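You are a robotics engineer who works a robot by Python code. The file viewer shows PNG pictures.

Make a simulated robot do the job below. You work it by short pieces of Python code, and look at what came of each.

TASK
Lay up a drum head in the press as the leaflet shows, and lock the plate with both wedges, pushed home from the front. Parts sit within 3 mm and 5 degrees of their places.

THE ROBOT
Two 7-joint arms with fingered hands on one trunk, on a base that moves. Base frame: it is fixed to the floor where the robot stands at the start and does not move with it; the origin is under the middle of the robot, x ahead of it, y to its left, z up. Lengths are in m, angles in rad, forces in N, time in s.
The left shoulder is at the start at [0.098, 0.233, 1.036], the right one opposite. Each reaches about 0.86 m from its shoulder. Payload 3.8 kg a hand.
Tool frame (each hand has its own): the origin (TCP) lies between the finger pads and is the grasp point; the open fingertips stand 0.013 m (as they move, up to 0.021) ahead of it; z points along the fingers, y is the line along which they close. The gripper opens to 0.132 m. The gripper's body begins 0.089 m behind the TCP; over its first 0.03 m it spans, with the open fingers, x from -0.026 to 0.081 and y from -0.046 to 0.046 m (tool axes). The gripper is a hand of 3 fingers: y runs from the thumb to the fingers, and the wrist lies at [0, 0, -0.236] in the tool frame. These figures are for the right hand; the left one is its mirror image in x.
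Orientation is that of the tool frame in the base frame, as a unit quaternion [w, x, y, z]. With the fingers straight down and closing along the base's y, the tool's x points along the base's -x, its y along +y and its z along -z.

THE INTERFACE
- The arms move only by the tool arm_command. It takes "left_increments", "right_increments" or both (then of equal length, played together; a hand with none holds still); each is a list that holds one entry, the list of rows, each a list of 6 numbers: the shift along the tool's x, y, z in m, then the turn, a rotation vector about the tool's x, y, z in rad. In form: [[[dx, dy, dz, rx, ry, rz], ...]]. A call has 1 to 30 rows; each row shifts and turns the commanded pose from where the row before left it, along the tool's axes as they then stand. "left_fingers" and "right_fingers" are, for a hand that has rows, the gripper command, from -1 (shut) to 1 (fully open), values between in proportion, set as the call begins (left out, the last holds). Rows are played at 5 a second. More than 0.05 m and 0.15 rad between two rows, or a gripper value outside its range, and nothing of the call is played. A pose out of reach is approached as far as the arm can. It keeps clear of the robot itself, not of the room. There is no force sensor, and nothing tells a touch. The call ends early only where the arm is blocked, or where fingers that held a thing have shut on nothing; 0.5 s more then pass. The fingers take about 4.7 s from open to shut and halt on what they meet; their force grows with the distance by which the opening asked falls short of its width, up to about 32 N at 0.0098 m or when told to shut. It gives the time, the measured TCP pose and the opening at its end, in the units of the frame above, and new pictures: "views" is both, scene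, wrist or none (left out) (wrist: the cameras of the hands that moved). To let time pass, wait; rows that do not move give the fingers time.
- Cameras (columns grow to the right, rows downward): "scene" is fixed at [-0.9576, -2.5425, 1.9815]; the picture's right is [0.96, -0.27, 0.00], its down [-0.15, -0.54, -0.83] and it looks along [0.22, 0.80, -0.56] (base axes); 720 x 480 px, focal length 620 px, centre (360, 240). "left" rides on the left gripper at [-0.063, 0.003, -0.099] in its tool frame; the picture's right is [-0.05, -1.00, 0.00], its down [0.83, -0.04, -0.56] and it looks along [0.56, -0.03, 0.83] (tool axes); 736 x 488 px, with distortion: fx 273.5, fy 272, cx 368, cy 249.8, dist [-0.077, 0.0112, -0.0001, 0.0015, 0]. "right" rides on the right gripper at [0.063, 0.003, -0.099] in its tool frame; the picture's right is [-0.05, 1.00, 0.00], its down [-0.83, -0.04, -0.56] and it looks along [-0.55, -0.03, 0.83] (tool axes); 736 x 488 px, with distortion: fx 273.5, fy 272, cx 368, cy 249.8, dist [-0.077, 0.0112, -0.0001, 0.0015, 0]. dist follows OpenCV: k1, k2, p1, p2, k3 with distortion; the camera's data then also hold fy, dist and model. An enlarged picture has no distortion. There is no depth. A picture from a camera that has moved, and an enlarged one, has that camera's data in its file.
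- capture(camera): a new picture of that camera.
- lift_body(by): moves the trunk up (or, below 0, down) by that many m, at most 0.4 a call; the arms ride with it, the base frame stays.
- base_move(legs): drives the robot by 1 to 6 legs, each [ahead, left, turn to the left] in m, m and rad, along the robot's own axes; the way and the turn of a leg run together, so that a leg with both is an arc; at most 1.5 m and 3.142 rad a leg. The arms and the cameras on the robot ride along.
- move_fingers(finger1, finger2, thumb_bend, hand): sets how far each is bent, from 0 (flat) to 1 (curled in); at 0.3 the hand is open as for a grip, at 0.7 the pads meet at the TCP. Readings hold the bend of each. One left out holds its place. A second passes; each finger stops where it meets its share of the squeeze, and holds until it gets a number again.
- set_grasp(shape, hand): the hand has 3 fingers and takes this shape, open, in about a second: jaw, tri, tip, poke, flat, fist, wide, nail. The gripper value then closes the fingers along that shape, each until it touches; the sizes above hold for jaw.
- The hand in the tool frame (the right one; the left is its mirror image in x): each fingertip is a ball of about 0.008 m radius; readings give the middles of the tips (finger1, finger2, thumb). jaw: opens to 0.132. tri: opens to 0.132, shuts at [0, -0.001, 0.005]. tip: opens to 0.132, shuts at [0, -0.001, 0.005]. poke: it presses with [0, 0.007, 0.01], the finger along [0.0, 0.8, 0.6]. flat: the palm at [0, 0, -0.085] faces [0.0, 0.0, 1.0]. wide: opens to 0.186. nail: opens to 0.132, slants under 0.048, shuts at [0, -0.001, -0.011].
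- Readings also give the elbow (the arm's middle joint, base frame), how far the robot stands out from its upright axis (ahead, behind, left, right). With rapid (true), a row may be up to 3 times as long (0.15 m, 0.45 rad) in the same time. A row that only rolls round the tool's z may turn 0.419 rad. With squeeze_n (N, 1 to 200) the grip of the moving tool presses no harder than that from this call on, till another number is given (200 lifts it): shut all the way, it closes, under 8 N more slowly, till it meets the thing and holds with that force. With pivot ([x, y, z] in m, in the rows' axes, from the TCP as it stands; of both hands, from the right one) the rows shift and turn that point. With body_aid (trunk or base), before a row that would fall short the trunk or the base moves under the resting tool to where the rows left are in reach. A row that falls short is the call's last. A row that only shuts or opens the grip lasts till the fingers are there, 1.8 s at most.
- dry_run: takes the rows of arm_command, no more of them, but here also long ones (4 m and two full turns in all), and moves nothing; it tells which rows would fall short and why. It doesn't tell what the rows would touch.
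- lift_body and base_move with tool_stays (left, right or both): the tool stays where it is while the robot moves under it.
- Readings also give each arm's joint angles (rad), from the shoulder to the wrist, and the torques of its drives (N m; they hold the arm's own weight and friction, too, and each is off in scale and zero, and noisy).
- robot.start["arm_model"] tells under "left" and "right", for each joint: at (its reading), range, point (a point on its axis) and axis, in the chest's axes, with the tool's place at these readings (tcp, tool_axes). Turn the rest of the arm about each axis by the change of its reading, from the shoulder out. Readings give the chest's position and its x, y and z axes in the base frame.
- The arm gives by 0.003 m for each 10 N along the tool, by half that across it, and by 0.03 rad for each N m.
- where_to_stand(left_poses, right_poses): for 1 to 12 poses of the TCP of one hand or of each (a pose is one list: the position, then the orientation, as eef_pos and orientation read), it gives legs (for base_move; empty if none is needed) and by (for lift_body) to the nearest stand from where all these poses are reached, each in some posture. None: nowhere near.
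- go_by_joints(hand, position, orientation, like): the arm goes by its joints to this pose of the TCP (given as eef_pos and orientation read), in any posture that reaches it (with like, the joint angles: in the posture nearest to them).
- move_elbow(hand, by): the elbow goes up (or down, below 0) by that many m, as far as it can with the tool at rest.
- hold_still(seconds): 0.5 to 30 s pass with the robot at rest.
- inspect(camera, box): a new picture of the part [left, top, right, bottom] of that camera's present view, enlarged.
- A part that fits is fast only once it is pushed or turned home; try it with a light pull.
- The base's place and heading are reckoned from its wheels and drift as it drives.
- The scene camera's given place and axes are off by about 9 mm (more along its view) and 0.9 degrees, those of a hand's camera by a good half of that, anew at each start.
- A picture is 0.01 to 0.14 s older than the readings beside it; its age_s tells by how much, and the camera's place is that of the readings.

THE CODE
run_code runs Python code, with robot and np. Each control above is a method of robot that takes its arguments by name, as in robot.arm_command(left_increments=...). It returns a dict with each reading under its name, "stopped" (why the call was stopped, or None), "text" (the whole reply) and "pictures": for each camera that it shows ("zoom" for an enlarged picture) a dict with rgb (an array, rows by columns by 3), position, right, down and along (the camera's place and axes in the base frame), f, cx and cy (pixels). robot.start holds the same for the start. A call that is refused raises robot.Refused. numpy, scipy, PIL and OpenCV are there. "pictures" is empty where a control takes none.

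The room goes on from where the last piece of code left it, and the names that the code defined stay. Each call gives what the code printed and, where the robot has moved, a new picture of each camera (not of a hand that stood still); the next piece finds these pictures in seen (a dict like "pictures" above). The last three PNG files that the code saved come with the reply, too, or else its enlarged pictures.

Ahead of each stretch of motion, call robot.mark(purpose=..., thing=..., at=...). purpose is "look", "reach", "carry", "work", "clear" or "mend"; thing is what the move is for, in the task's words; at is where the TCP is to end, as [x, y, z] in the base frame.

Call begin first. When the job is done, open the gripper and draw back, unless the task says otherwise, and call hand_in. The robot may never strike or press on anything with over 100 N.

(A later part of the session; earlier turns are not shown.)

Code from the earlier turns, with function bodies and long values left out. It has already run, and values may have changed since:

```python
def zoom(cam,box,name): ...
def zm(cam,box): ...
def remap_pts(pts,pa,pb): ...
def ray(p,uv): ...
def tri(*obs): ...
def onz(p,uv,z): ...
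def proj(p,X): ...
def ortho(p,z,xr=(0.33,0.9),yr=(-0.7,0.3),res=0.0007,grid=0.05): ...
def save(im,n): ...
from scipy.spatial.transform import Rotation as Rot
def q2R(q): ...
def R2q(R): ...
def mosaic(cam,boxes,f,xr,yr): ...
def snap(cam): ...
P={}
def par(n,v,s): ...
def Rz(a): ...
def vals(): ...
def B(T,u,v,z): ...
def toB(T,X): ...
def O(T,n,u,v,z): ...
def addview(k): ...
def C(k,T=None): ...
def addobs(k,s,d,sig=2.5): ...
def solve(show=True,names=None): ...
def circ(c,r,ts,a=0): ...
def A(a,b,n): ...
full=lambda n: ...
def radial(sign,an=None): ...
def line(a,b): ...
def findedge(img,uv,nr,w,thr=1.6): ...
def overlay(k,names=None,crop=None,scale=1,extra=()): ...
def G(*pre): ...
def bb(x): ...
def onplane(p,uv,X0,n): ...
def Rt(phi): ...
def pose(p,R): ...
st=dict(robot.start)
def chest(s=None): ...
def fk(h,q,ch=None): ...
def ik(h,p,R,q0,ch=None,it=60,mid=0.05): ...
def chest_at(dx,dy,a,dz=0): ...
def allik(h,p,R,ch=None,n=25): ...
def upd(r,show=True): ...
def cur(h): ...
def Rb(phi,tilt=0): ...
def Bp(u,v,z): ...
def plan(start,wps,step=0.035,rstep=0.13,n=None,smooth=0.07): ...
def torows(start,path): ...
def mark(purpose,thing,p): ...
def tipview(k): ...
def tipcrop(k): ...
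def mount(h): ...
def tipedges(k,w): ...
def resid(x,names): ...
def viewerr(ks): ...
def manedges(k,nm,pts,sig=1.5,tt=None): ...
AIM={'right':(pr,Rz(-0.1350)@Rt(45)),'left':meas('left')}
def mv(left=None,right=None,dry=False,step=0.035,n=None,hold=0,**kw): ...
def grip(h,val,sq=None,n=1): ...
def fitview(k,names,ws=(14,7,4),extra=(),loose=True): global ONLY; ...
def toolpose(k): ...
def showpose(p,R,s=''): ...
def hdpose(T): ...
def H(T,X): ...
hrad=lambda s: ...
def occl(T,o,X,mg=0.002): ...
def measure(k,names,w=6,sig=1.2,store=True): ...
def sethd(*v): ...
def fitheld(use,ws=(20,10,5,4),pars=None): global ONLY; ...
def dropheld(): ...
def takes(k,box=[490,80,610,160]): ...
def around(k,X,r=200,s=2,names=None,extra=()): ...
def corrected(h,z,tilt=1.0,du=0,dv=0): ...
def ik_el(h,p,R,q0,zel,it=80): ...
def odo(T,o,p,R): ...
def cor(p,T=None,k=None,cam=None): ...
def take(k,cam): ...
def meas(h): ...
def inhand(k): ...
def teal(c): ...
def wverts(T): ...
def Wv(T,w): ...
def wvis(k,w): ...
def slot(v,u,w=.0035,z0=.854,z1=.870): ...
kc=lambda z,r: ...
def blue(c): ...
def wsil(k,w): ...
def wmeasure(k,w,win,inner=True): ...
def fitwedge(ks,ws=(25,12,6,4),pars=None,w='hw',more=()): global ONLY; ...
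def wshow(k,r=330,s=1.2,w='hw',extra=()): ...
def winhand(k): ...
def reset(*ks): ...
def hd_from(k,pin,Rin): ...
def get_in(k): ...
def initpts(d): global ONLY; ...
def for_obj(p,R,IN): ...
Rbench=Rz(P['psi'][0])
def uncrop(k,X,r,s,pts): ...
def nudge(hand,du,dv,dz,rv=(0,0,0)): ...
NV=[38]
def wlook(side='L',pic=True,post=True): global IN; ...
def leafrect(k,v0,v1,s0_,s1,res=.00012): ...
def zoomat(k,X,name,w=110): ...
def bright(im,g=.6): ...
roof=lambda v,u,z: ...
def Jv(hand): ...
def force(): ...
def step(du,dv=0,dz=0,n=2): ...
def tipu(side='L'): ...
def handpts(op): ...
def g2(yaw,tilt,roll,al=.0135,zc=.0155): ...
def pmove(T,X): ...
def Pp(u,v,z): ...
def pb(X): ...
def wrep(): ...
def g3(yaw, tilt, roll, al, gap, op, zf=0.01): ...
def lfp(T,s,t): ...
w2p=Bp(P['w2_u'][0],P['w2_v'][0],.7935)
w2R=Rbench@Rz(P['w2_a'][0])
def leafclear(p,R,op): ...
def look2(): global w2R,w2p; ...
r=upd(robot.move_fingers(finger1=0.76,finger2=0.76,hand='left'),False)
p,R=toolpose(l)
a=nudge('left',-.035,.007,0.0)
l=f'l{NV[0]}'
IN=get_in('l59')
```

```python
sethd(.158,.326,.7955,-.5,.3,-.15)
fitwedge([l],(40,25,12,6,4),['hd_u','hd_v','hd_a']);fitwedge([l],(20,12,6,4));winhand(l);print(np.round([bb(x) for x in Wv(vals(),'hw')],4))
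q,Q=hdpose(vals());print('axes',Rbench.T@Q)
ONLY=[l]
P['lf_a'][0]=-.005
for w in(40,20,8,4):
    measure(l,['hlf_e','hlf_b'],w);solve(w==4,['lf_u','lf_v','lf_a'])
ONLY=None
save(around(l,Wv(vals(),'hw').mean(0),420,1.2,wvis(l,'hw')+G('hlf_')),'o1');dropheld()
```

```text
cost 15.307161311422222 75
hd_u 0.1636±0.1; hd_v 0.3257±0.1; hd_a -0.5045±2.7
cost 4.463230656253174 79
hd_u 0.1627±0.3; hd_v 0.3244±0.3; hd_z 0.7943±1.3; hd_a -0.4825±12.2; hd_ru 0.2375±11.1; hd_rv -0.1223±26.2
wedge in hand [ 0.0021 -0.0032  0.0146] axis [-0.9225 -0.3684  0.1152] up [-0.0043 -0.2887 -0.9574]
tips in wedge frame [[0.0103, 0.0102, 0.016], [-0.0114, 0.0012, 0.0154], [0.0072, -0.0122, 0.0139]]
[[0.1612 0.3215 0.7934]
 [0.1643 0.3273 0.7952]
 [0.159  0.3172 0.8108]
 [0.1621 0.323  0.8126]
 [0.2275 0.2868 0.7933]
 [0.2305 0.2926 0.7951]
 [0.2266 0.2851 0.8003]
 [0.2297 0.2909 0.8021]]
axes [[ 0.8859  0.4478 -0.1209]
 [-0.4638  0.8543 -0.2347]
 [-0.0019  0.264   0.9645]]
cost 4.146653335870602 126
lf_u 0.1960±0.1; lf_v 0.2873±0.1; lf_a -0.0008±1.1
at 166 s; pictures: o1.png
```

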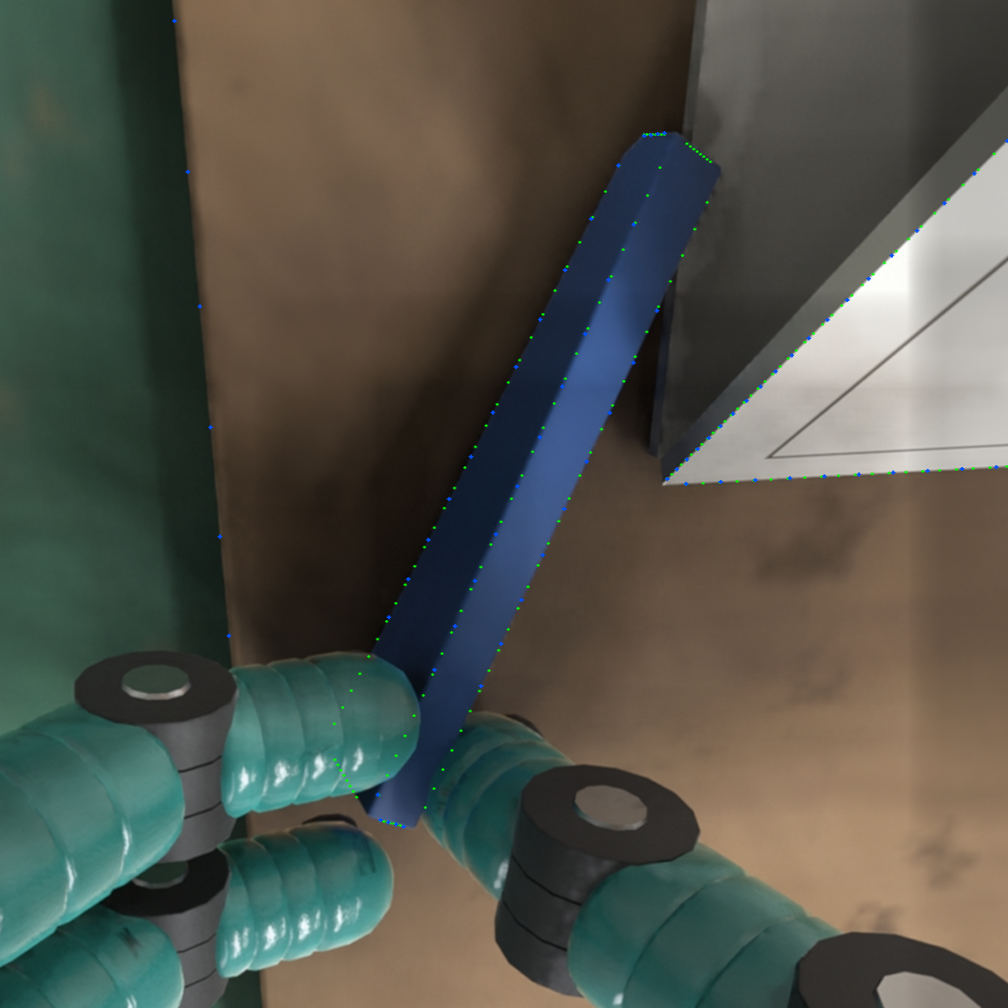

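```python
AIM['left']=(toolpose(l)[0]+[0,0,-.0003],AIM['left'][1])
a=nudge('left',0,-.001,.0015)
mv(left=[(a[0],a[1],.002)],n=4,hold=1,left_fingers=0.026/0.093-1)
def look3():
    global w2p,w2R
    NV[0]+=1;l=f'l{NV[0]}';take(l,'left')
    fitview(l,G('mat_l','mat_f','sp_b','sp_l'),(20,10));fitview(l,G('mat_l','mat_f','sp_b','sp_l','hlf_'),(20,10,5));showpose(*toolpose(l),'tool')
    fitwedge([l],(40,25,12,6),['hd_u','hd_v','hd_a']);fitwedge([l],(12,6,4));winhand(l);q,Q=hdpose(vals());print('axes',(Rbench.T@Q).round(3).tolist())
    save(around(l,Wv(vals(),'hw').mean(0),420,1.2,wvis(l,'hw')+G('hlf_')),'o1');dropheld();return l
sethd(.1628,.3245,.7937,-.48,0,0)
l=look3()
```

```text
stopped: None clock 168.3
left B [0.1658 0.3241 0.8104] yaw-ps -6.02 z [ 0.0988 -0.0564 -0.9935] w 0.0267 [0.62, 0.62, 0.62] q [1.723, 1.513, -1.166, 1.408, -1.436, 1.414, -1.356]
right B [-0.0425 -0.2735  0.9381] yaw-ps 72.79 z [ 0.0039 -0.0046 -1.    ] w 0.1319 [0.3, 0.3, 0.29] q [2.25, 1.389, -1.18, 2.257, -1.119, 1.669, 1.719]
base [0.0936, -0.1824, -0.14] chest [0.1437, -0.191, 1.0238]
left 4 rows; err mm [ 0.7 -0.4  0.3] mrad [-2.5  0.7  6.1] elbow [-0.1498  0.4035  1.0555] tips [[-0.0124, 0.0207, 0.0049], [0.0114, 0.0215, 0.0048], [-0.0008, -0.0222, 0.0035]]
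tool [0.1636 0.3271 0.8099] yaw -5.98 z [ 0.0981 -0.0533 -0.9938]
cost 10.71056454016396 132
hd_u 0.1621±0.1; hd_v 0.3230±0.1; hd_a -0.4604±1.9
cost 3.6638091960522137 133
hd_u 0.1623±0.2; hd_v 0.3232±0.3; hd_z 0.7938±1.4; hd_a -0.4679±8.7; hd_ru 0.0196±11.6; hd_rv 0.0119±29.9
wedge in hand [ 0.0025 -0.0033  0.0161] axis [-0.926  -0.3542  0.1309] up [-0.1167 -0.0612 -0.9913]
tips in wedge frame [[0.0039, 0.028, 0.0114], [-0.0185, 0.0202, 0.0086], [0.0081, -0.0162, 0.014]]
axes [[0.892, 0.451, 0.012], [-0.451, 0.892, -0.02], [-0.019, 0.012, 1.0]]
at 168 s; pictures: scene, left, o1.png
```

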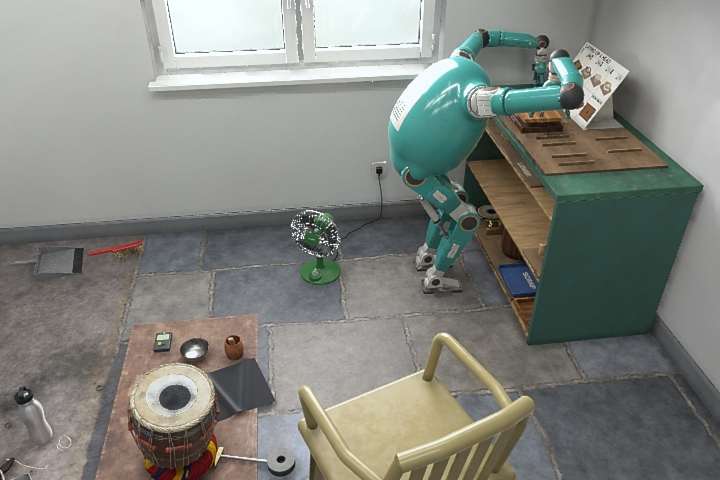

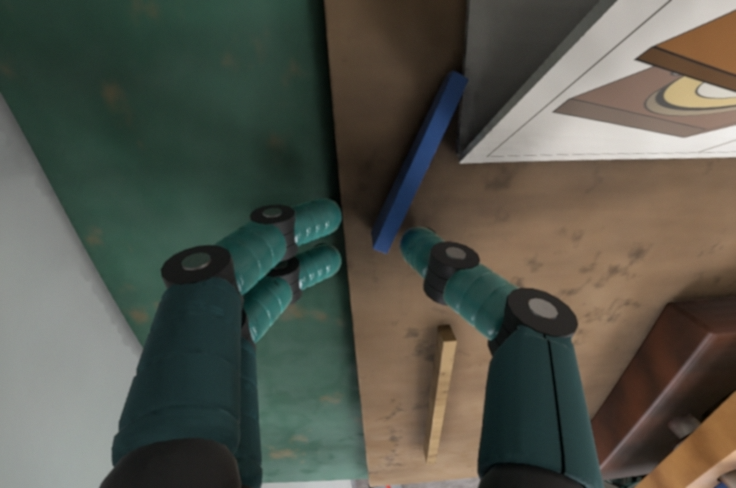

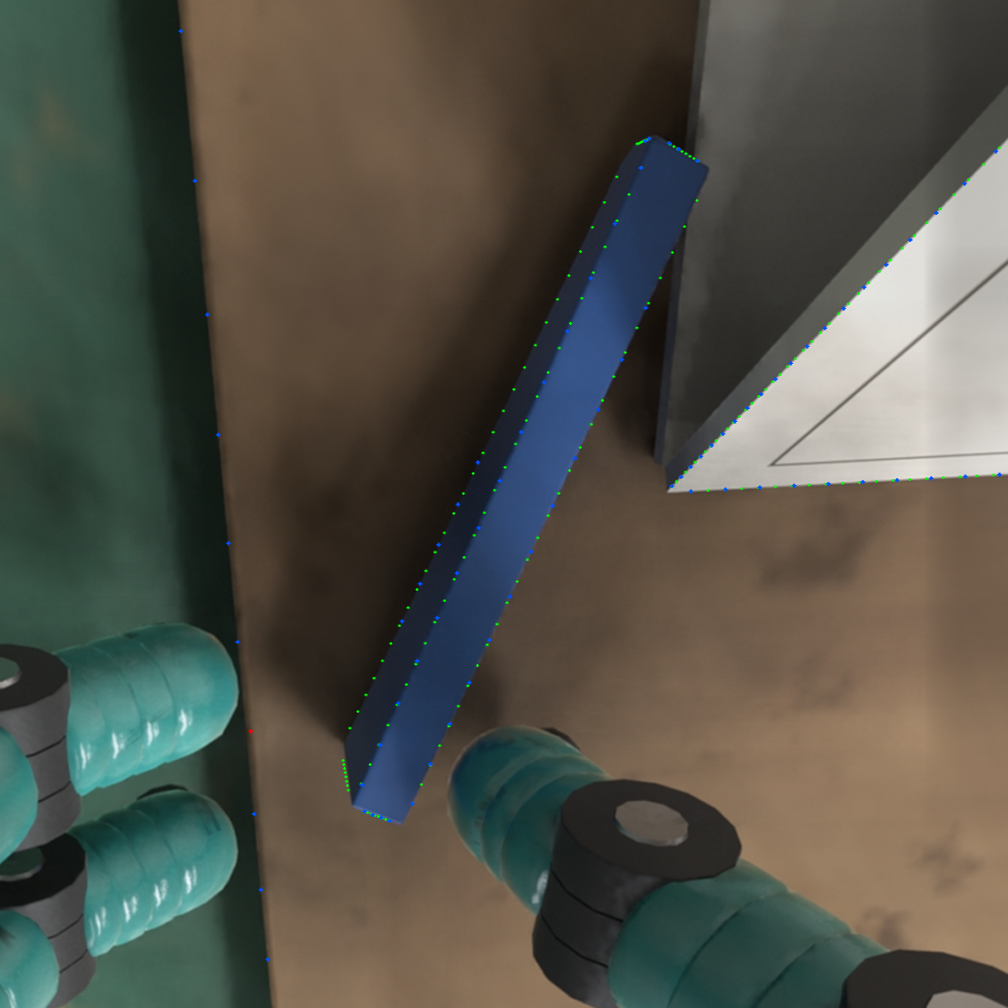

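```python
w2p=Bp(.1622,.3231,.7935);w2R=Rbench@Rz(-.464)
def g4(yaw,tilt,roll,al,lat,zf):
    R=Rbench@Rz(np.radians(yaw))@Rot.from_euler('xy',[-roll,-tilt],degrees=True).as_matrix()@Rt(0)
    return w2p+w2R@[al,lat,zf]-R@[0,0,.0045],R
for yaw in(-26,-22,-18):
    for tilt in(0,2,4):
        p,R=g4(yaw,tilt,-3,.016,.0005,.0105);print(yaw,tilt,leafclear(p,R,.026),np.round((p+np.array(st['left_fingertips'])@R.T-w2p)@w2R,4).tolist())
pg,Rg=g4(-21,3,-2,.016,.0005,.0105);print(leafclear(pg,Rg,.026))
AIM['left']=(toolpose(l)[0],AIM['left'][1])
if leafclear(pg,Rg,.026)[0]>.004:
    mark('reach','second wedge',pg)
    mv(left=[(pg,Rg,.004)],left_fingers=0.02/0.093-1)
    l=look3();showpose(pg,Rg)
```

```text
-26 0 (np.float64(0.0027), 47) [[0.0282, 0.0213, 0.0112], [0.0044, 0.0219, 0.0113], [0.017, -0.0217, 0.0103]]
-26 2 (np.float64(0.0069), 47) [[0.0282, 0.0213, 0.0116], [0.0044, 0.0219, 0.0109], [0.017, -0.0217, 0.0104]]
-26 4 (np.float64(0.0111), 47) [[0.0281, 0.0213, 0.012], [0.0044, 0.0219, 0.0105], [0.017, -0.0217, 0.0104]]
-22 0 (np.float64(0.0009), 47) [[0.0267, 0.0221, 0.0112], [0.0029, 0.021, 0.0113], [0.0186, -0.0216, 0.0103]]
-22 2 (np.float64(0.0052), 47) [[0.0267, 0.0221, 0.0116], [0.0029, 0.021, 0.0109], [0.0186, -0.0216, 0.0104]]
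-22 4 (np.float64(0.0097), 47) [[0.0266, 0.0221, 0.012], [0.0029, 0.021, 0.0105], [0.0186, -0.0216, 0.0104]]
-18 0 (np.float64(-0.0), 47) [[0.0252, 0.0228, 0.0112], [0.0015, 0.02, 0.0113], [0.0201, -0.0214, 0.0103]]
-18 2 (np.float64(0.0045), 47) [[0.0251, 0.0228, 0.0116], [0.0015, 0.02, 0.0109], [0.0201, -0.0214, 0.0104]]
-18 4 (np.float64(0.0091), 47) [[0.0251, 0.0228, 0.012], [0.0015, 0.02, 0.0105], [0.0201, -0.0214, 0.0104]]
(np.float64(0.007), 47)
stopped: None clock 170.1
left B [0.1797 0.3136 0.808 ] yaw-ps -20.99 z [ 0.0637  0.0107 -0.9979] w 0.0202 [0.64, 0.64, 0.64] q [1.77, 1.424, -1.182, 1.353, -1.515, 1.491, -1.581]
right B [-0.0425 -0.2734  0.9381] yaw-ps 72.79 z [ 0.0039 -0.0046 -1.    ] w 0.1319 [0.3, 0.3, 0.29] q [2.25, 1.389, -1.18, 2.257, -1.119, 1.669, 1.719]
base [0.0936, -0.1824, -0.14] chest [0.1437, -0.1909, 1.0238]
left 7 rows; err mm [ 1.9  0.  -0.5] mrad [-3.1 -2.3  0.1] elbow [-0.1236  0.3894  1.0455] tips [[-0.0119, 0.0174, 0.0049], [0.012, 0.018, 0.0047], [-0.0002, -0.0192, 0.0043]]
tool [0.1765 0.3169 0.8084] yaw -20.93 z [ 0.0639  0.0108 -0.9979]
cost 4.139805442949303 128
hd_u 0.1621±0.0; hd_v 0.3233±0.1; hd_a -0.4612±1.4
cost 2.4841949200161424 132
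hd_u 0.1621±0.2; hd_v 0.3230±0.2; hd_z 0.7935±0.4; hd_a -0.4573±2.6; hd_ru -0.0031±15.9; hd_rv 0.0008±23.1
wedge in hand [0.0164 0.     0.014 ] axis [-0.9944 -0.0918  0.0519] up [-0.0554  0.0361 -0.9978]
tips in wedge frame [[0.026, 0.0194, 0.0113], [0.0022, 0.0179, 0.0102], [0.0177, -0.0181, 0.0099]]
axes [[0.897, 0.442, 0.001], [-0.442, 0.897, 0.003], [0.001, -0.003, 1.0]]
 [0.1765 0.3163 0.8085] yaw -20.90 z [ 0.0613  0.0138 -0.998 ]
at 170 s; pictures: scene, left, o1.png
```

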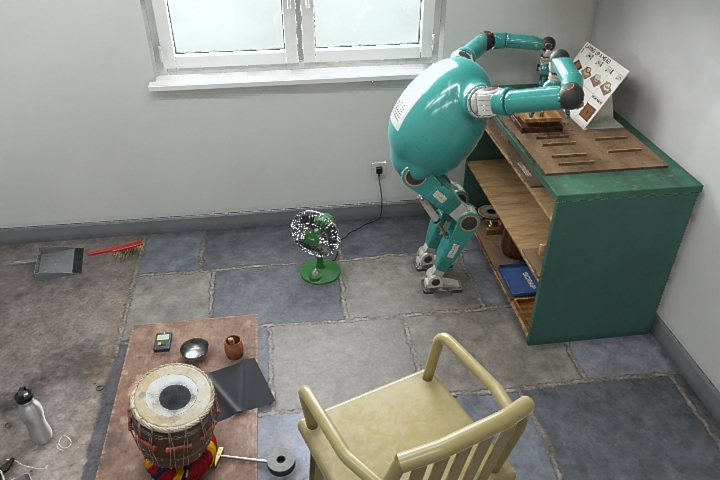

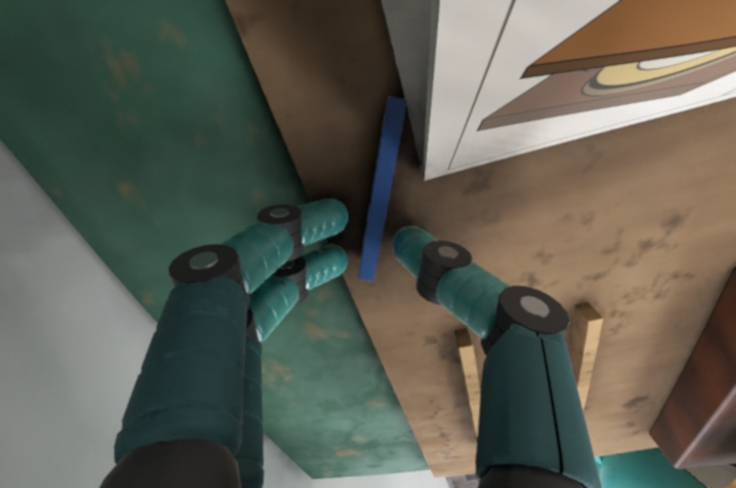

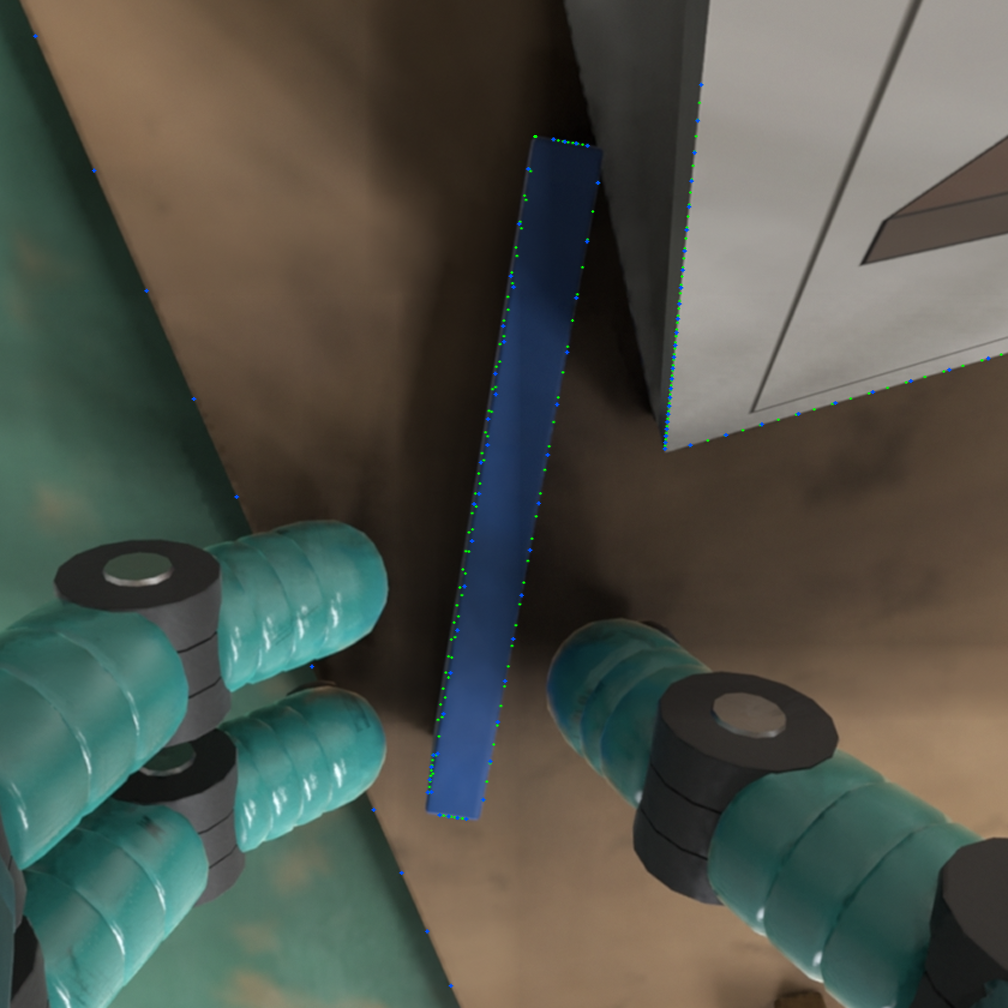

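```python
grip('left',-1,20,1)
sethd(.1618,.3225,.7937,-.38,-.05,0)
l=look3();IN=get_in(l)
```

```text
grip None 171.6 0.0047 [0.7, 0.7, 0.69] [[-0.0121, 0.0092, 0.0044], [0.0121, 0.0093, 0.0051], [0.0003, -0.0104, 0.0032]] [0.1796 0.3137 0.8082]
tool [0.1763 0.3169 0.8089] yaw -20.85 z [ 0.0644  0.0102 -0.9979]
cost 10.207601681905887 124
hd_u 0.1614±0.1; hd_v 0.3219±0.1; hd_a -0.3635±1.4
cost 2.54338846153567 123
hd_u 0.1614±0.1; hd_v 0.3218±0.1; hd_z 0.7938±0.4; hd_a -0.3642±1.5; hd_ru -0.0695±7.1; hd_rv -0.0216±19.8
wedge in hand [ 0.0164 -0.0012  0.0142] axis [-0.9999  0.0024  0.0117] up [-0.0115  0.0896 -0.9959]
tips in wedge frame [[0.0284, 0.0094, 0.011], [0.0042, 0.0096, 0.0101], [0.016, -0.0102, 0.0103]]
axes [[0.934, 0.357, -0.022], [-0.355, 0.932, 0.069], [0.045, -0.057, 0.997]]
at 172 s; pictures: scene, left, o1.png
```

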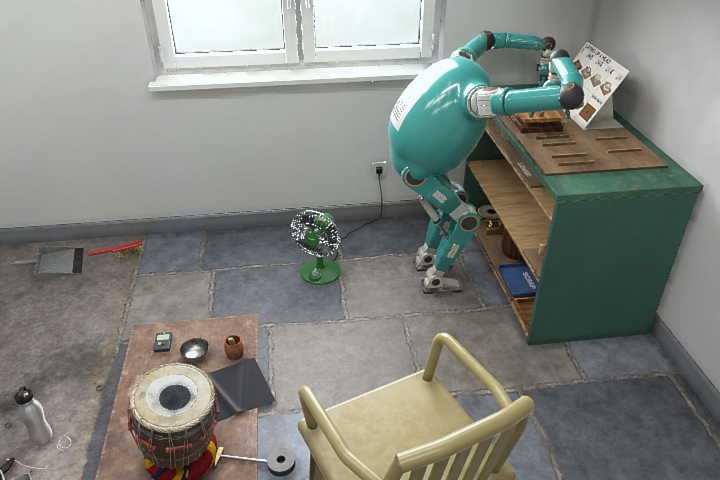

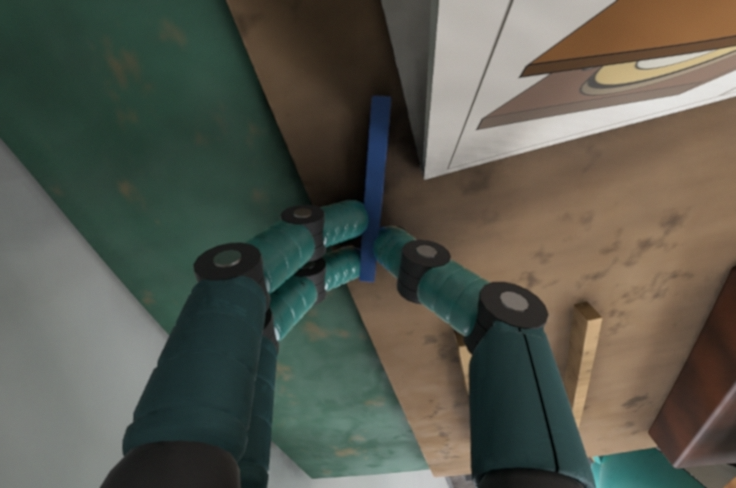

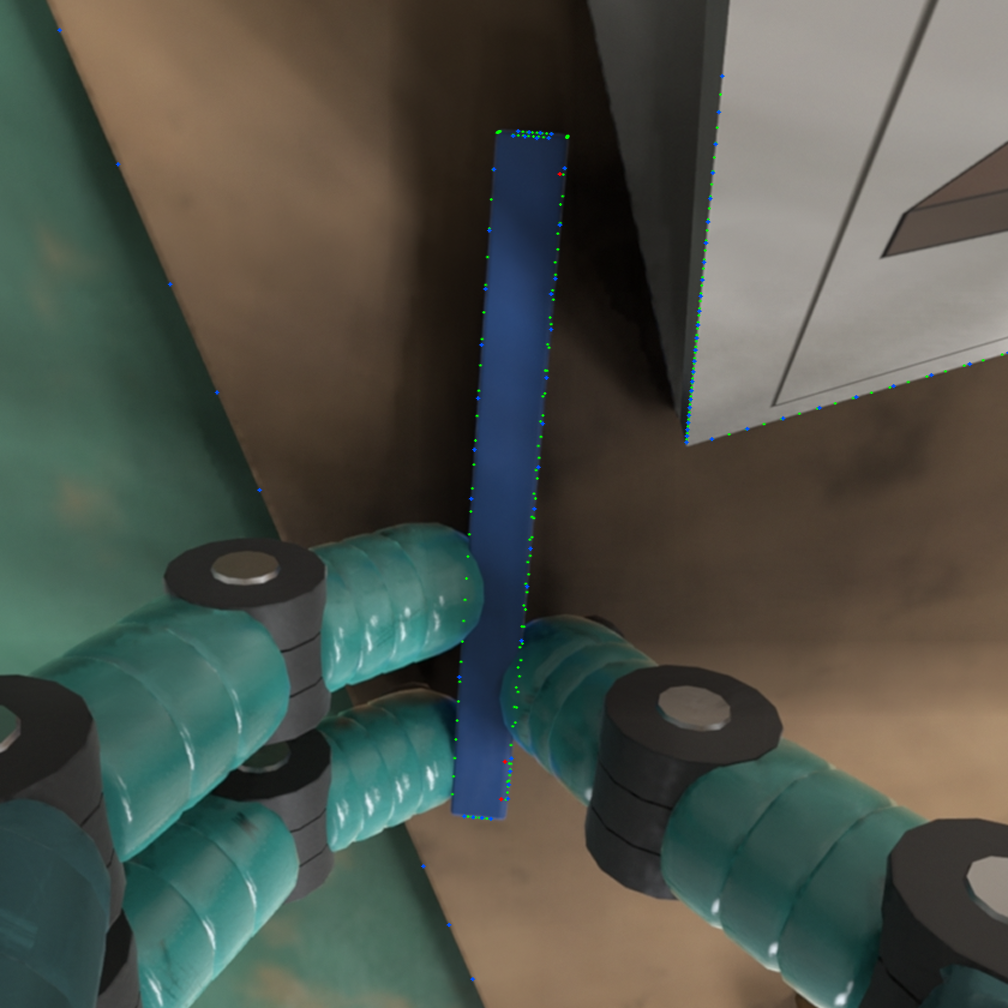

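```python
AIM['left']=(toolpose(l)[0],AIM['left'][1])
Rpress=Rbench@Rz(P['ps_a'][0])
pi_,Ri_=for_obj(Pp(-.091,-.0998,.8625),Rpress,IN);showpose(pi_,Ri_)
way=[(*nudge('left',-.012,.007,.012,(0,0,.08)),.008),(Bp(.105,.31,.875),Ri_,.025),(Bp(-.01,.15,.935),Ri_,.035),(Bp(-.07,-.02,.935),Ri_,.035),(pi_+Rbench@[-.002,.004,.025],Ri_,.025),(pi_,Ri_,.012)]
mv(left=way,dry=True)
for p,R in plan(AIM['left'],way):
    X=p+(IN[0]+wverts(vals())@IN[1].T)@R.T
    q,e,el=ik_el('left',p,R,st['left_joint angles'],1.08)
    print(bb(p),'tip',bb(X[4]),'elb',bb(el),leafclear(p,R,.007))
```

```text
[-0.0718 -0.0973  0.877 ] yaw -1.76 z [ 0.0143  0.0892 -0.9959]
24 every row is in reach
left fingertips at the last pose, as now bent (base frame): [[0.459, -0.221, 0.874], [0.435, -0.217, 0.873], [0.444, -0.238, 0.874]]
[0.1743 0.318  0.8109] tip [0.2284 0.294  0.799 ] elb [-0.1292  0.3839  1.08  ] (np.float64(0.0103), 47)
[0.1701 0.3202 0.815 ] tip [0.2249 0.2976 0.8031] elb [-0.1333  0.3871  1.08  ] (np.float64(0.0163), 47)
[0.1626 0.3219 0.8222] tip [0.2182 0.3017 0.8102] elb [-0.1398  0.3918  1.08  ] (np.float64(0.0263), 47)
[0.1491 0.3201 0.8348] tip [0.2057 0.3036 0.8222] elb [-0.1488  0.398   1.08  ] (np.float64(0.0419), 47)
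[0.1317 0.3162 0.8506] tip [0.1894 0.3041 0.8372] elb [-0.1583  0.404   1.08  ] (np.float64(0.0618), 47)
[0.1137 0.3098 0.8663] tip [0.1719 0.302  0.8522] elb [-0.1662  0.4087  1.08  ] (np.float64(0.0825), 47)
[0.0952 0.2943 0.8794] tip [0.1536 0.2889 0.865 ] elb [-0.1716  0.4117  1.08  ] (np.float64(0.1035), 47)
[0.0761 0.2697 0.89  ] tip [0.1345 0.2648 0.8756] elb [-0.1733  0.4126  1.08  ] (np.float64(0.1251), 47)
[0.0569 0.2431 0.9001] tip [0.1153 0.2382 0.8856] elb [-0.1712  0.4114  1.08  ] (np.float64(0.1467), 47)
[0.0377 0.2164 0.9101] tip [0.0961 0.2115 0.8957] elb [-0.1653  0.4081  1.08  ] (np.float64(0.1684), 47)
[0.0185 0.1896 0.9201] tip [0.077  0.1847 0.9056] elb [-0.1555  0.4022  1.08  ] (np.float64(0.19), 47)
[0.0001 0.1623 0.9291] tip [0.0585 0.1574 0.9146] elb [-0.1413  0.3927  1.08  ] (np.float64(0.2104), 47)
[-0.0152  0.1327  0.934 ] tip [0.0433 0.1278 0.9196] elb [-0.1216  0.3777  1.08  ] (np.float64(0.2261), 47)
[-0.0273  0.1008  0.935 ] tip [0.0311 0.0959 0.9205] elb [-0.0984  0.3566  1.08  ] (np.float64(0.2371), 47)
[-0.0388  0.0684  0.935 ] tip [0.0196 0.0635 0.9205] elb [-0.075   0.3304  1.08  ] (np.float64(0.2471), 47)
[-0.0502  0.036   0.935 ] tip [0.0082 0.0311 0.9205] elb [-0.0534  0.2999  1.08  ] (np.float64(0.257), 47)
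[-0.0611  0.0041  0.9344] tip [-0.0027 -0.0008  0.92  ] elb [-0.0354  0.2667  1.08  ] (np.float64(0.2661), 47)
[-0.0686 -0.0245  0.9305] tip [-0.0102 -0.0294  0.9161] elb [-0.023   0.2366  1.08  ] (np.float64(0.2706), 47)
[-0.0714 -0.0484  0.922 ] tip [-0.0129 -0.0533  0.9076] elb [-0.0158  0.2132  1.08  ] (np.float64(0.2688), 47)
[-0.0726 -0.0704  0.912 ] tip [-0.0142 -0.0753  0.8976] elb [-0.011   0.1925  1.08  ] (np.float64(0.2648), 47)
[-0.0732 -0.0874  0.9015] tip [-0.0148 -0.0923  0.8871] elb [-0.0083  0.1769  1.08  ] (np.float64(0.2601), 47)
[-0.0728 -0.0946  0.8903] tip [-0.0144 -0.0995  0.8759] elb [-0.0076  0.1717  1.08  ] (np.float64(0.2542), 47)
[-0.0722 -0.0965  0.8814] tip [-0.0137 -0.1014  0.867 ] elb [-0.0075  0.1712  1.08  ] (np.float64(0.2492), 47)
[-0.0718 -0.0973  0.877 ] tip [-0.0134 -0.1022  0.8625] elb [-0.0075  0.1711  1.08  ] (np.float64(0.2466), 47)
at 172 s; pictures: scene
```

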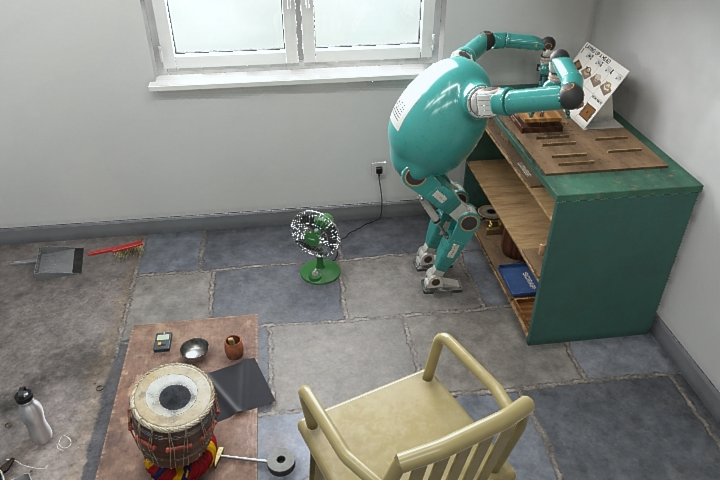

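```python
pi_,Ri_=for_obj(Pp(-.0925,-.0998,.8635),Rpress,IN)
way=way[:4]+[(pi_+Rbench@[-.002,.004,.025],Ri_,.025),(pi_,Ri_,.012)]
mark('carry','second wedge',pi_)
mv(left=way)
wlook('R')
```

```text
stopped: None clock 176.8
left B [-0.0702 -0.0978  0.8809] yaw-ps -1.81 z [ 0.0116  0.0866 -0.9962] w 0.0046 [0.7, 0.7, 0.69] q [2.244, 0.716, -1.239, 2.084, -1.311, 1.676, 0.274]
right B [-0.0425 -0.2735  0.9381] yaw-ps 72.79 z [ 0.0039 -0.0046 -1.    ] w 0.1319 [0.3, 0.3, 0.29] q [2.25, 1.389, -1.182, 2.257, -1.119, 1.669, 1.719]
base [0.0936, -0.1824, -0.14] chest [0.1437, -0.191, 1.0241]
left 24 rows; err mm [2.5 1.6 2.9] mrad [-2.6  2.8  1.4] elbow [-0.0105  0.1762  1.1014] tips [[-0.0121, 0.0092, 0.0044], [0.0121, 0.0093, 0.0051], [0.0003, -0.0104, 0.0032]]
cost 11.65413805420886 144
hd_u -0.0880±0.1; hd_v -0.0959±0.1; hd_z 0.8671±0.3; hd_a -0.0327±1.6; hd_ru -0.0005±6.3; hd_rv 0.0115±16.1
cost 28.659419314388575 288
hd_u -0.0881±0.0; hd_v -0.0960±0.1; hd_z 0.8680±0.2; hd_a -0.0297±1.6; hd_ru -0.0062±6.1; hd_rv 0.0577±3.9
wedge in hand [ 0.0166 -0.0012  0.0134] axis [-0.9981 -0.0017  0.0624] up [-0.0622  0.0978 -0.9933]
tips in wedge frame [[0.0281, 0.0093, 0.0117], [0.004, 0.0096, 0.0096], [0.0157, -0.0103, 0.0102]]
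PRESS frame: head bottom [-0.091  -0.0992  0.868 ] tip bottom [-0.0163 -0.0993  0.8637] tip top [-0.0159 -0.0992  0.871 ] yaw -0.08 roll -0.35 pitch 3.31
tool [-0.0715 -0.0966  0.8815] yaw -1.92 z [ 0.0078  0.0897 -0.9959]
aim [-0.0733 -0.0972  0.878 ] yaw -1.76 z [ 0.0143  0.0892 -0.9959]
at 177 s; pictures: scene, left, o1.png
```

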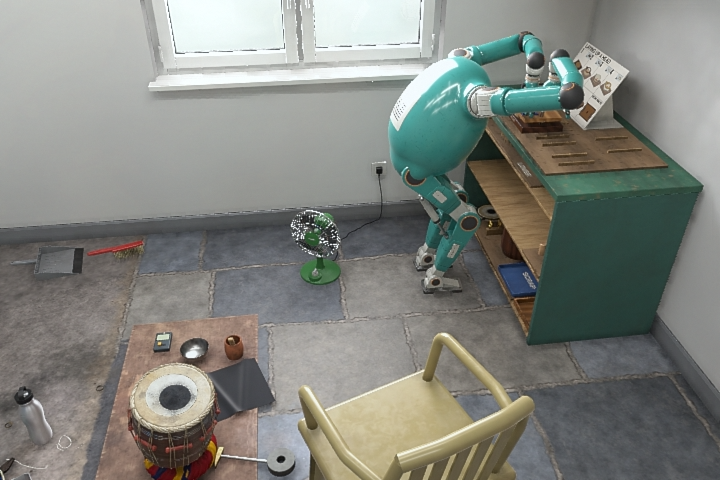

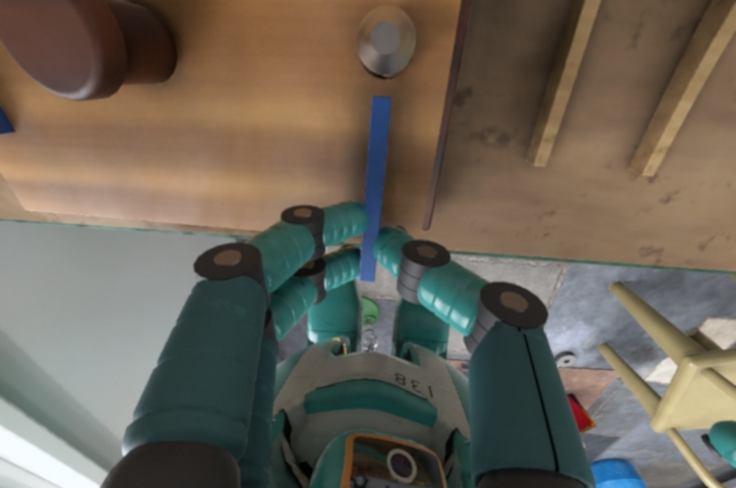

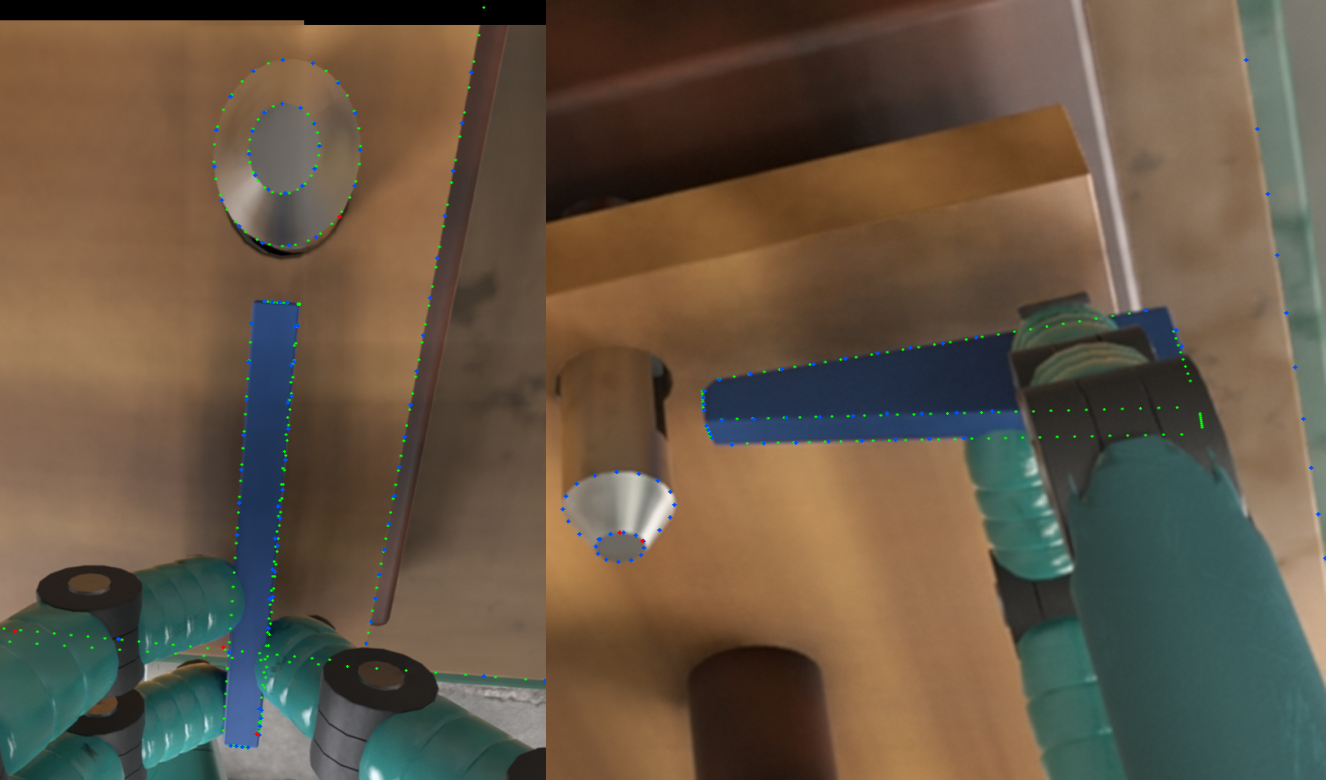

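```python
def sync():
    p,R=toolpose(f'l{NV[0]}');AIM['left']=(p,R)
sync()
p,R=for_obj(Pp(-.0872,-.0998,.8598),Rpress,IN);showpose(p,R)
mv(left=[(p,R,.004)])
wlook('R')
```

```text
[-0.0685 -0.0974  0.8743] yaw -1.53 z [ 0.0651  0.0959 -0.9933]
stopped: None clock 177.9
left B [-0.0687 -0.101   0.8713] yaw-ps -1.52 z [ 0.077   0.094  -0.9926] w 0.0046 [0.7, 0.7, 0.69] q [2.253, 0.696, -1.267, 2.114, -1.374, 1.672, 0.319]
right B [-0.0426 -0.2735  0.9381] yaw-ps 72.79 z [ 0.0039 -0.0046 -1.    ] w 0.1319 [0.3, 0.3, 0.29] q [2.25, 1.389, -1.182, 2.257, -1.121, 1.669, 1.719]
base [0.0936, -0.1824, -0.14] chest [0.1436, -0.191, 1.0242]
left 4 rows; err mm [-0.7 -1.3 -3. ] mrad [ -1.9 -11.9   0.9] elbow [-0.0083  0.1663  1.1046] tips [[-0.0121, 0.0092, 0.0044], [0.0121, 0.0093, 0.0051], [0.0003, -0.0104, 0.0032]]
cost 10.44762562399596 134
hd_u -0.0845±0.2; hd_v -0.0978±0.1; hd_z 0.8582±0.5; hd_a -0.0317±2.4; hd_ru 0.0011±7.5; hd_rv -0.0117±29.9
cost 27.475206357061577 281
hd_u -0.0847±0.0; hd_v -0.0979±0.1; hd_z 0.8583±0.2; hd_a -0.0301±1.5; hd_ru -0.0023±6.0; hd_rv 0.0041±4.5
wedge in hand [ 0.0167 -0.0011  0.0132] axis [-0.9973 -0.0032  0.0727] up [-0.0727  0.1034 -0.992 ]
tips in wedge frame [[0.028, 0.0093, 0.0119], [0.0039, 0.0095, 0.0094], [0.0156, -0.0103, 0.0101]]
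PRESS frame: head bottom [-0.0876 -0.1009  0.8583] tip bottom [-0.0128 -0.1011  0.858 ] tip top [-0.0128 -0.101   0.8653] yaw -0.10 roll -0.13 pitch 0.23
tool [-0.069  -0.0986  0.8727] yaw -1.56 z [ 0.0718  0.0988 -0.9925]
aim [-0.0685 -0.0974  0.8743] yaw -1.53 z [ 0.0651  0.0959 -0.9933]
at 178 s; pictures: scene, left, o1.png
```

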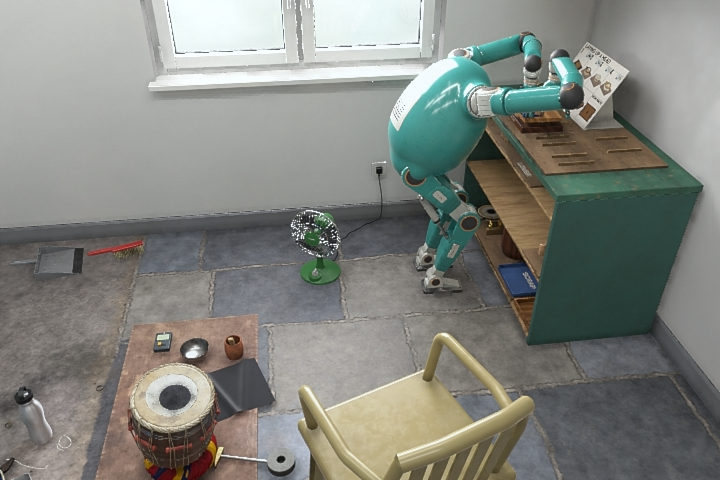

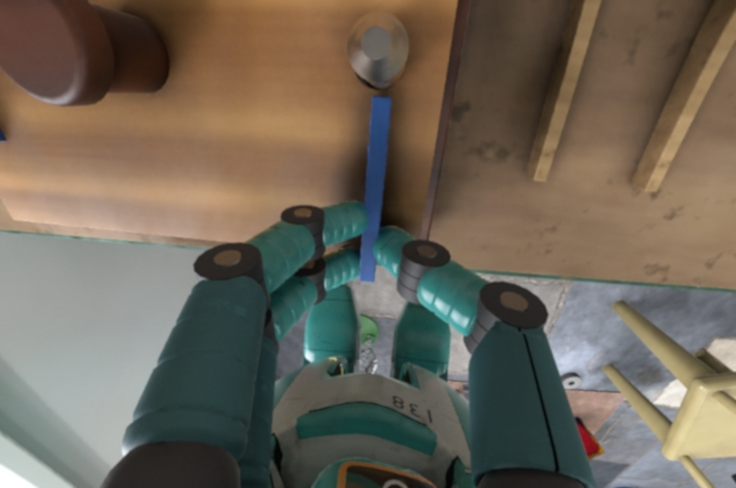

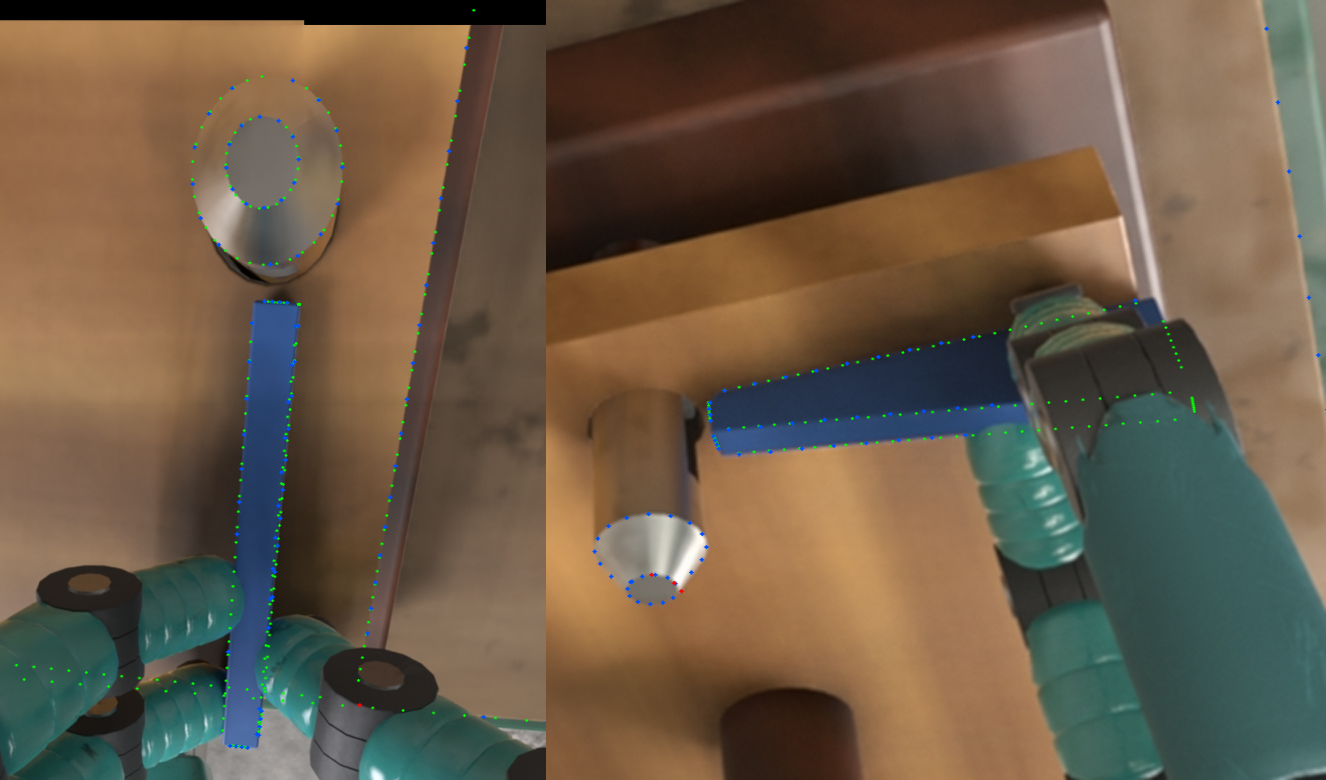

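```python
sync();TQ0=np.array(st['left_joint torques'])
def pstep(du,dv=0,dz=0,n=2):
    d=Rz(P['ps_a'][0])@[du,dv,dz];return step(round(d[0],5),d[1],d[2],n)
pstep(.0025,.0012,.0012)
wlook('R')
```

```text
step 0.00253 None aim [-0.0664 -0.0975  0.8739] at [-0.0657 -0.0969  0.8728] F [ 0.6 -0.4  0.8] 0.0046 [[-0.0121, 0.0092, 0.0044], [0.0121, 0.0093, 0.0051], [0.0003, -0.0104, 0.0032]]
cost 11.155460039449782 138
hd_u -0.0825±0.1; hd_v -0.0963±0.1; hd_z 0.8586±0.4; hd_a -0.0332±1.9; hd_ru 0.0020±6.4; hd_rv -0.0325±18.9
cost 30.661107372155758 284
hd_u -0.0826±0.0; hd_v -0.0964±0.1; hd_z 0.8591±0.2; hd_a -0.0309±1.6; hd_ru -0.0018±6.1; hd_rv -0.0052±4.1
wedge in hand [ 0.0166 -0.0012  0.0134] axis [-0.9981 -0.0012  0.0622] up [-0.062   0.1021 -0.9928]
tips in wedge frame [[0.0281, 0.0093, 0.0118], [0.0039, 0.0096, 0.0096], [0.0156, -0.0103, 0.0102]]
PRESS frame: head bottom [-0.0855 -0.0993  0.8591] tip bottom [-0.0107 -0.0995  0.8595] tip top [-0.0108 -0.0995  0.8668] yaw -0.15 roll -0.11 pitch -0.30
tool [-0.0669 -0.0971  0.8737] yaw -1.67 z [ 0.0705  0.0982 -0.9927]
aim [-0.0664 -0.0975  0.8739] yaw -1.56 z [ 0.0718  0.0988 -0.9925]
at 179 s; pictures: scene, left, o1.png
```

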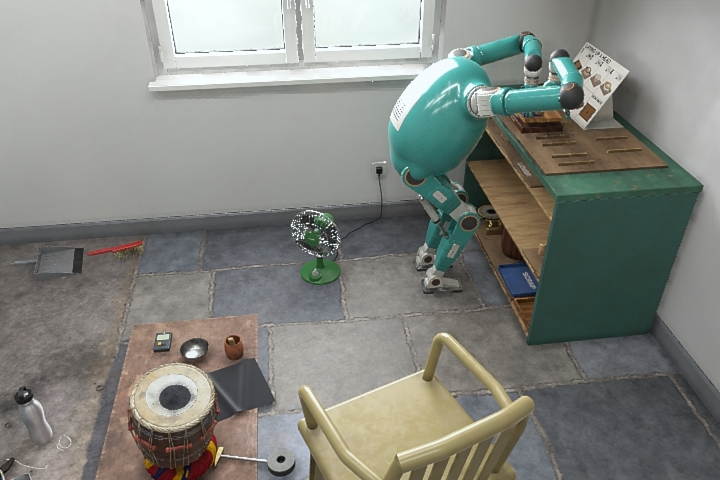

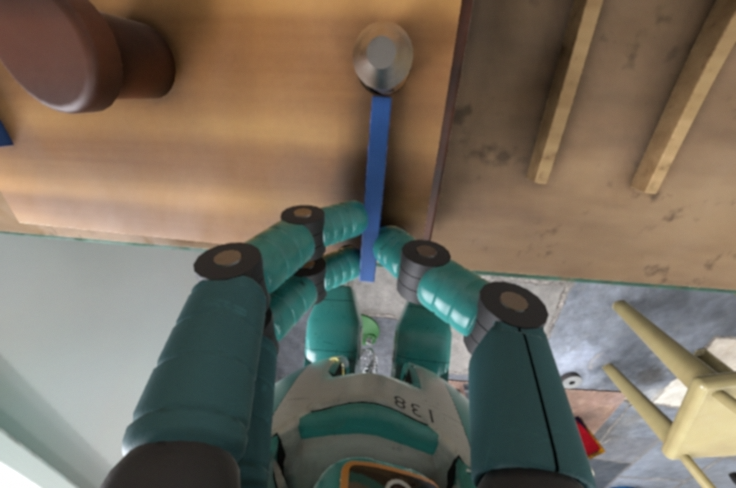

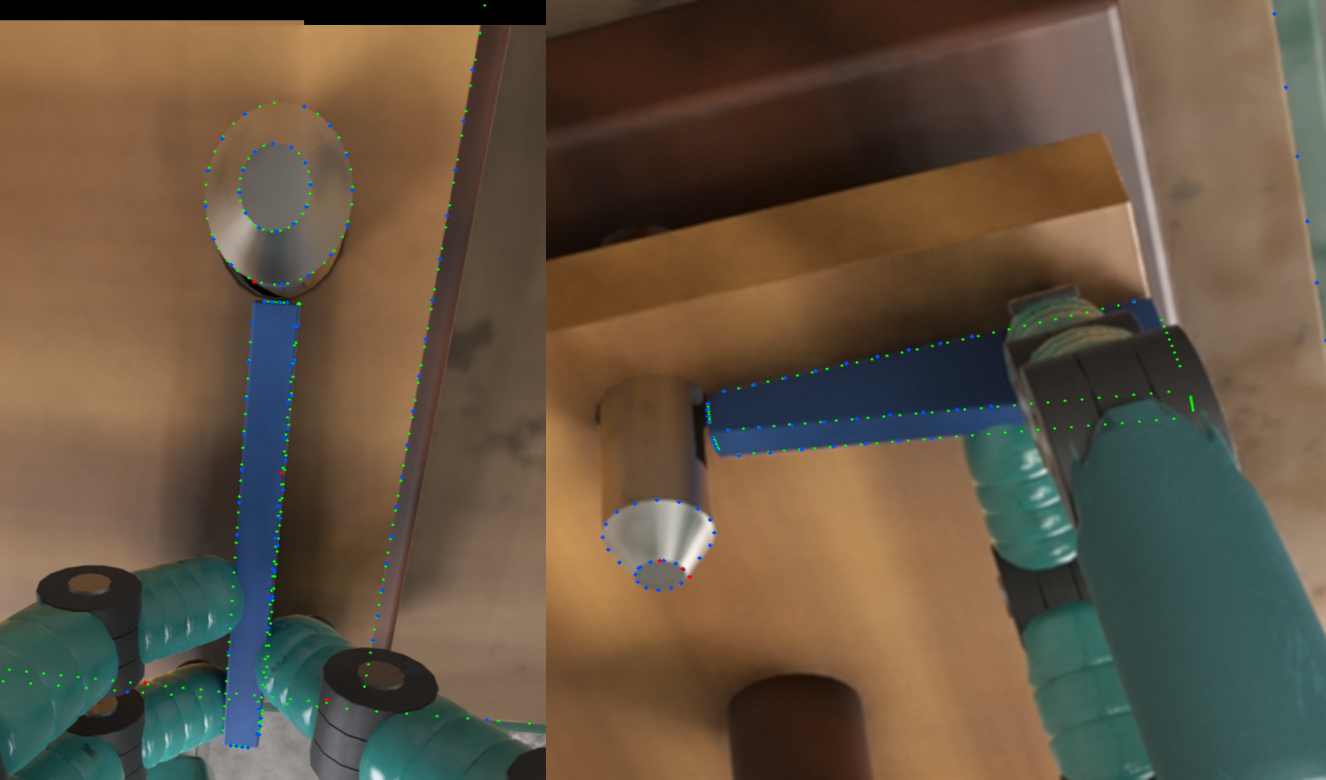

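```python
sync();TQ0=np.array(st['left_joint torques'])
mark('work','second wedge',AIM['left'][0]+Rpress@[.04,0,-.001])
pstep(.006,-.0003,-.0002,3)
wlook('R')
```

```text
step 0.00599 None aim [-0.0609 -0.0975  0.8735] at [-0.0609 -0.0974  0.8723] F [-0.1  0.5 -0.8] 0.0046 [[-0.0121, 0.0092, 0.0044], [0.0121, 0.0093, 0.0051], [0.0003, -0.0104, 0.0032]]
cost 12.56636570578746 126
hd_u -0.0779±1.4; hd_v -0.0968±0.1; hd_z 0.8578±2.5; hd_a -0.0310±2.5; hd_ru -0.0021±11.7; hd_rv -0.0177±36.8
cost 36.76097306800093 274
hd_u -0.0782±0.2; hd_v -0.0968±0.1; hd_z 0.8575±0.4; hd_a -0.0311±1.7; hd_ru -0.0053±6.1; hd_rv -0.0186±7.3
wedge in hand [ 0.0171 -0.0012  0.0142] axis [-0.9988 -0.001   0.049 ] up [-0.0489  0.1048 -0.9933]
tips in wedge frame [[0.0287, 0.0092, 0.0122], [0.0046, 0.0095, 0.0104], [0.0163, -0.0103, 0.0108]]
PRESS frame: head bottom [-0.0811 -0.0996  0.8575] tip bottom [-0.0063 -0.0998  0.8589] tip top [-0.0065 -0.0998  0.8662] yaw -0.16 roll -0.30 pitch -1.07
tool [-0.0621 -0.0975  0.8728] yaw -1.61 z [ 0.0708  0.0979 -0.9927]
aim [-0.0609 -0.0975  0.8735] yaw -1.67 z [ 0.0705  0.0982 -0.9927]
at 180 s; pictures: scene, left, o1.png
```

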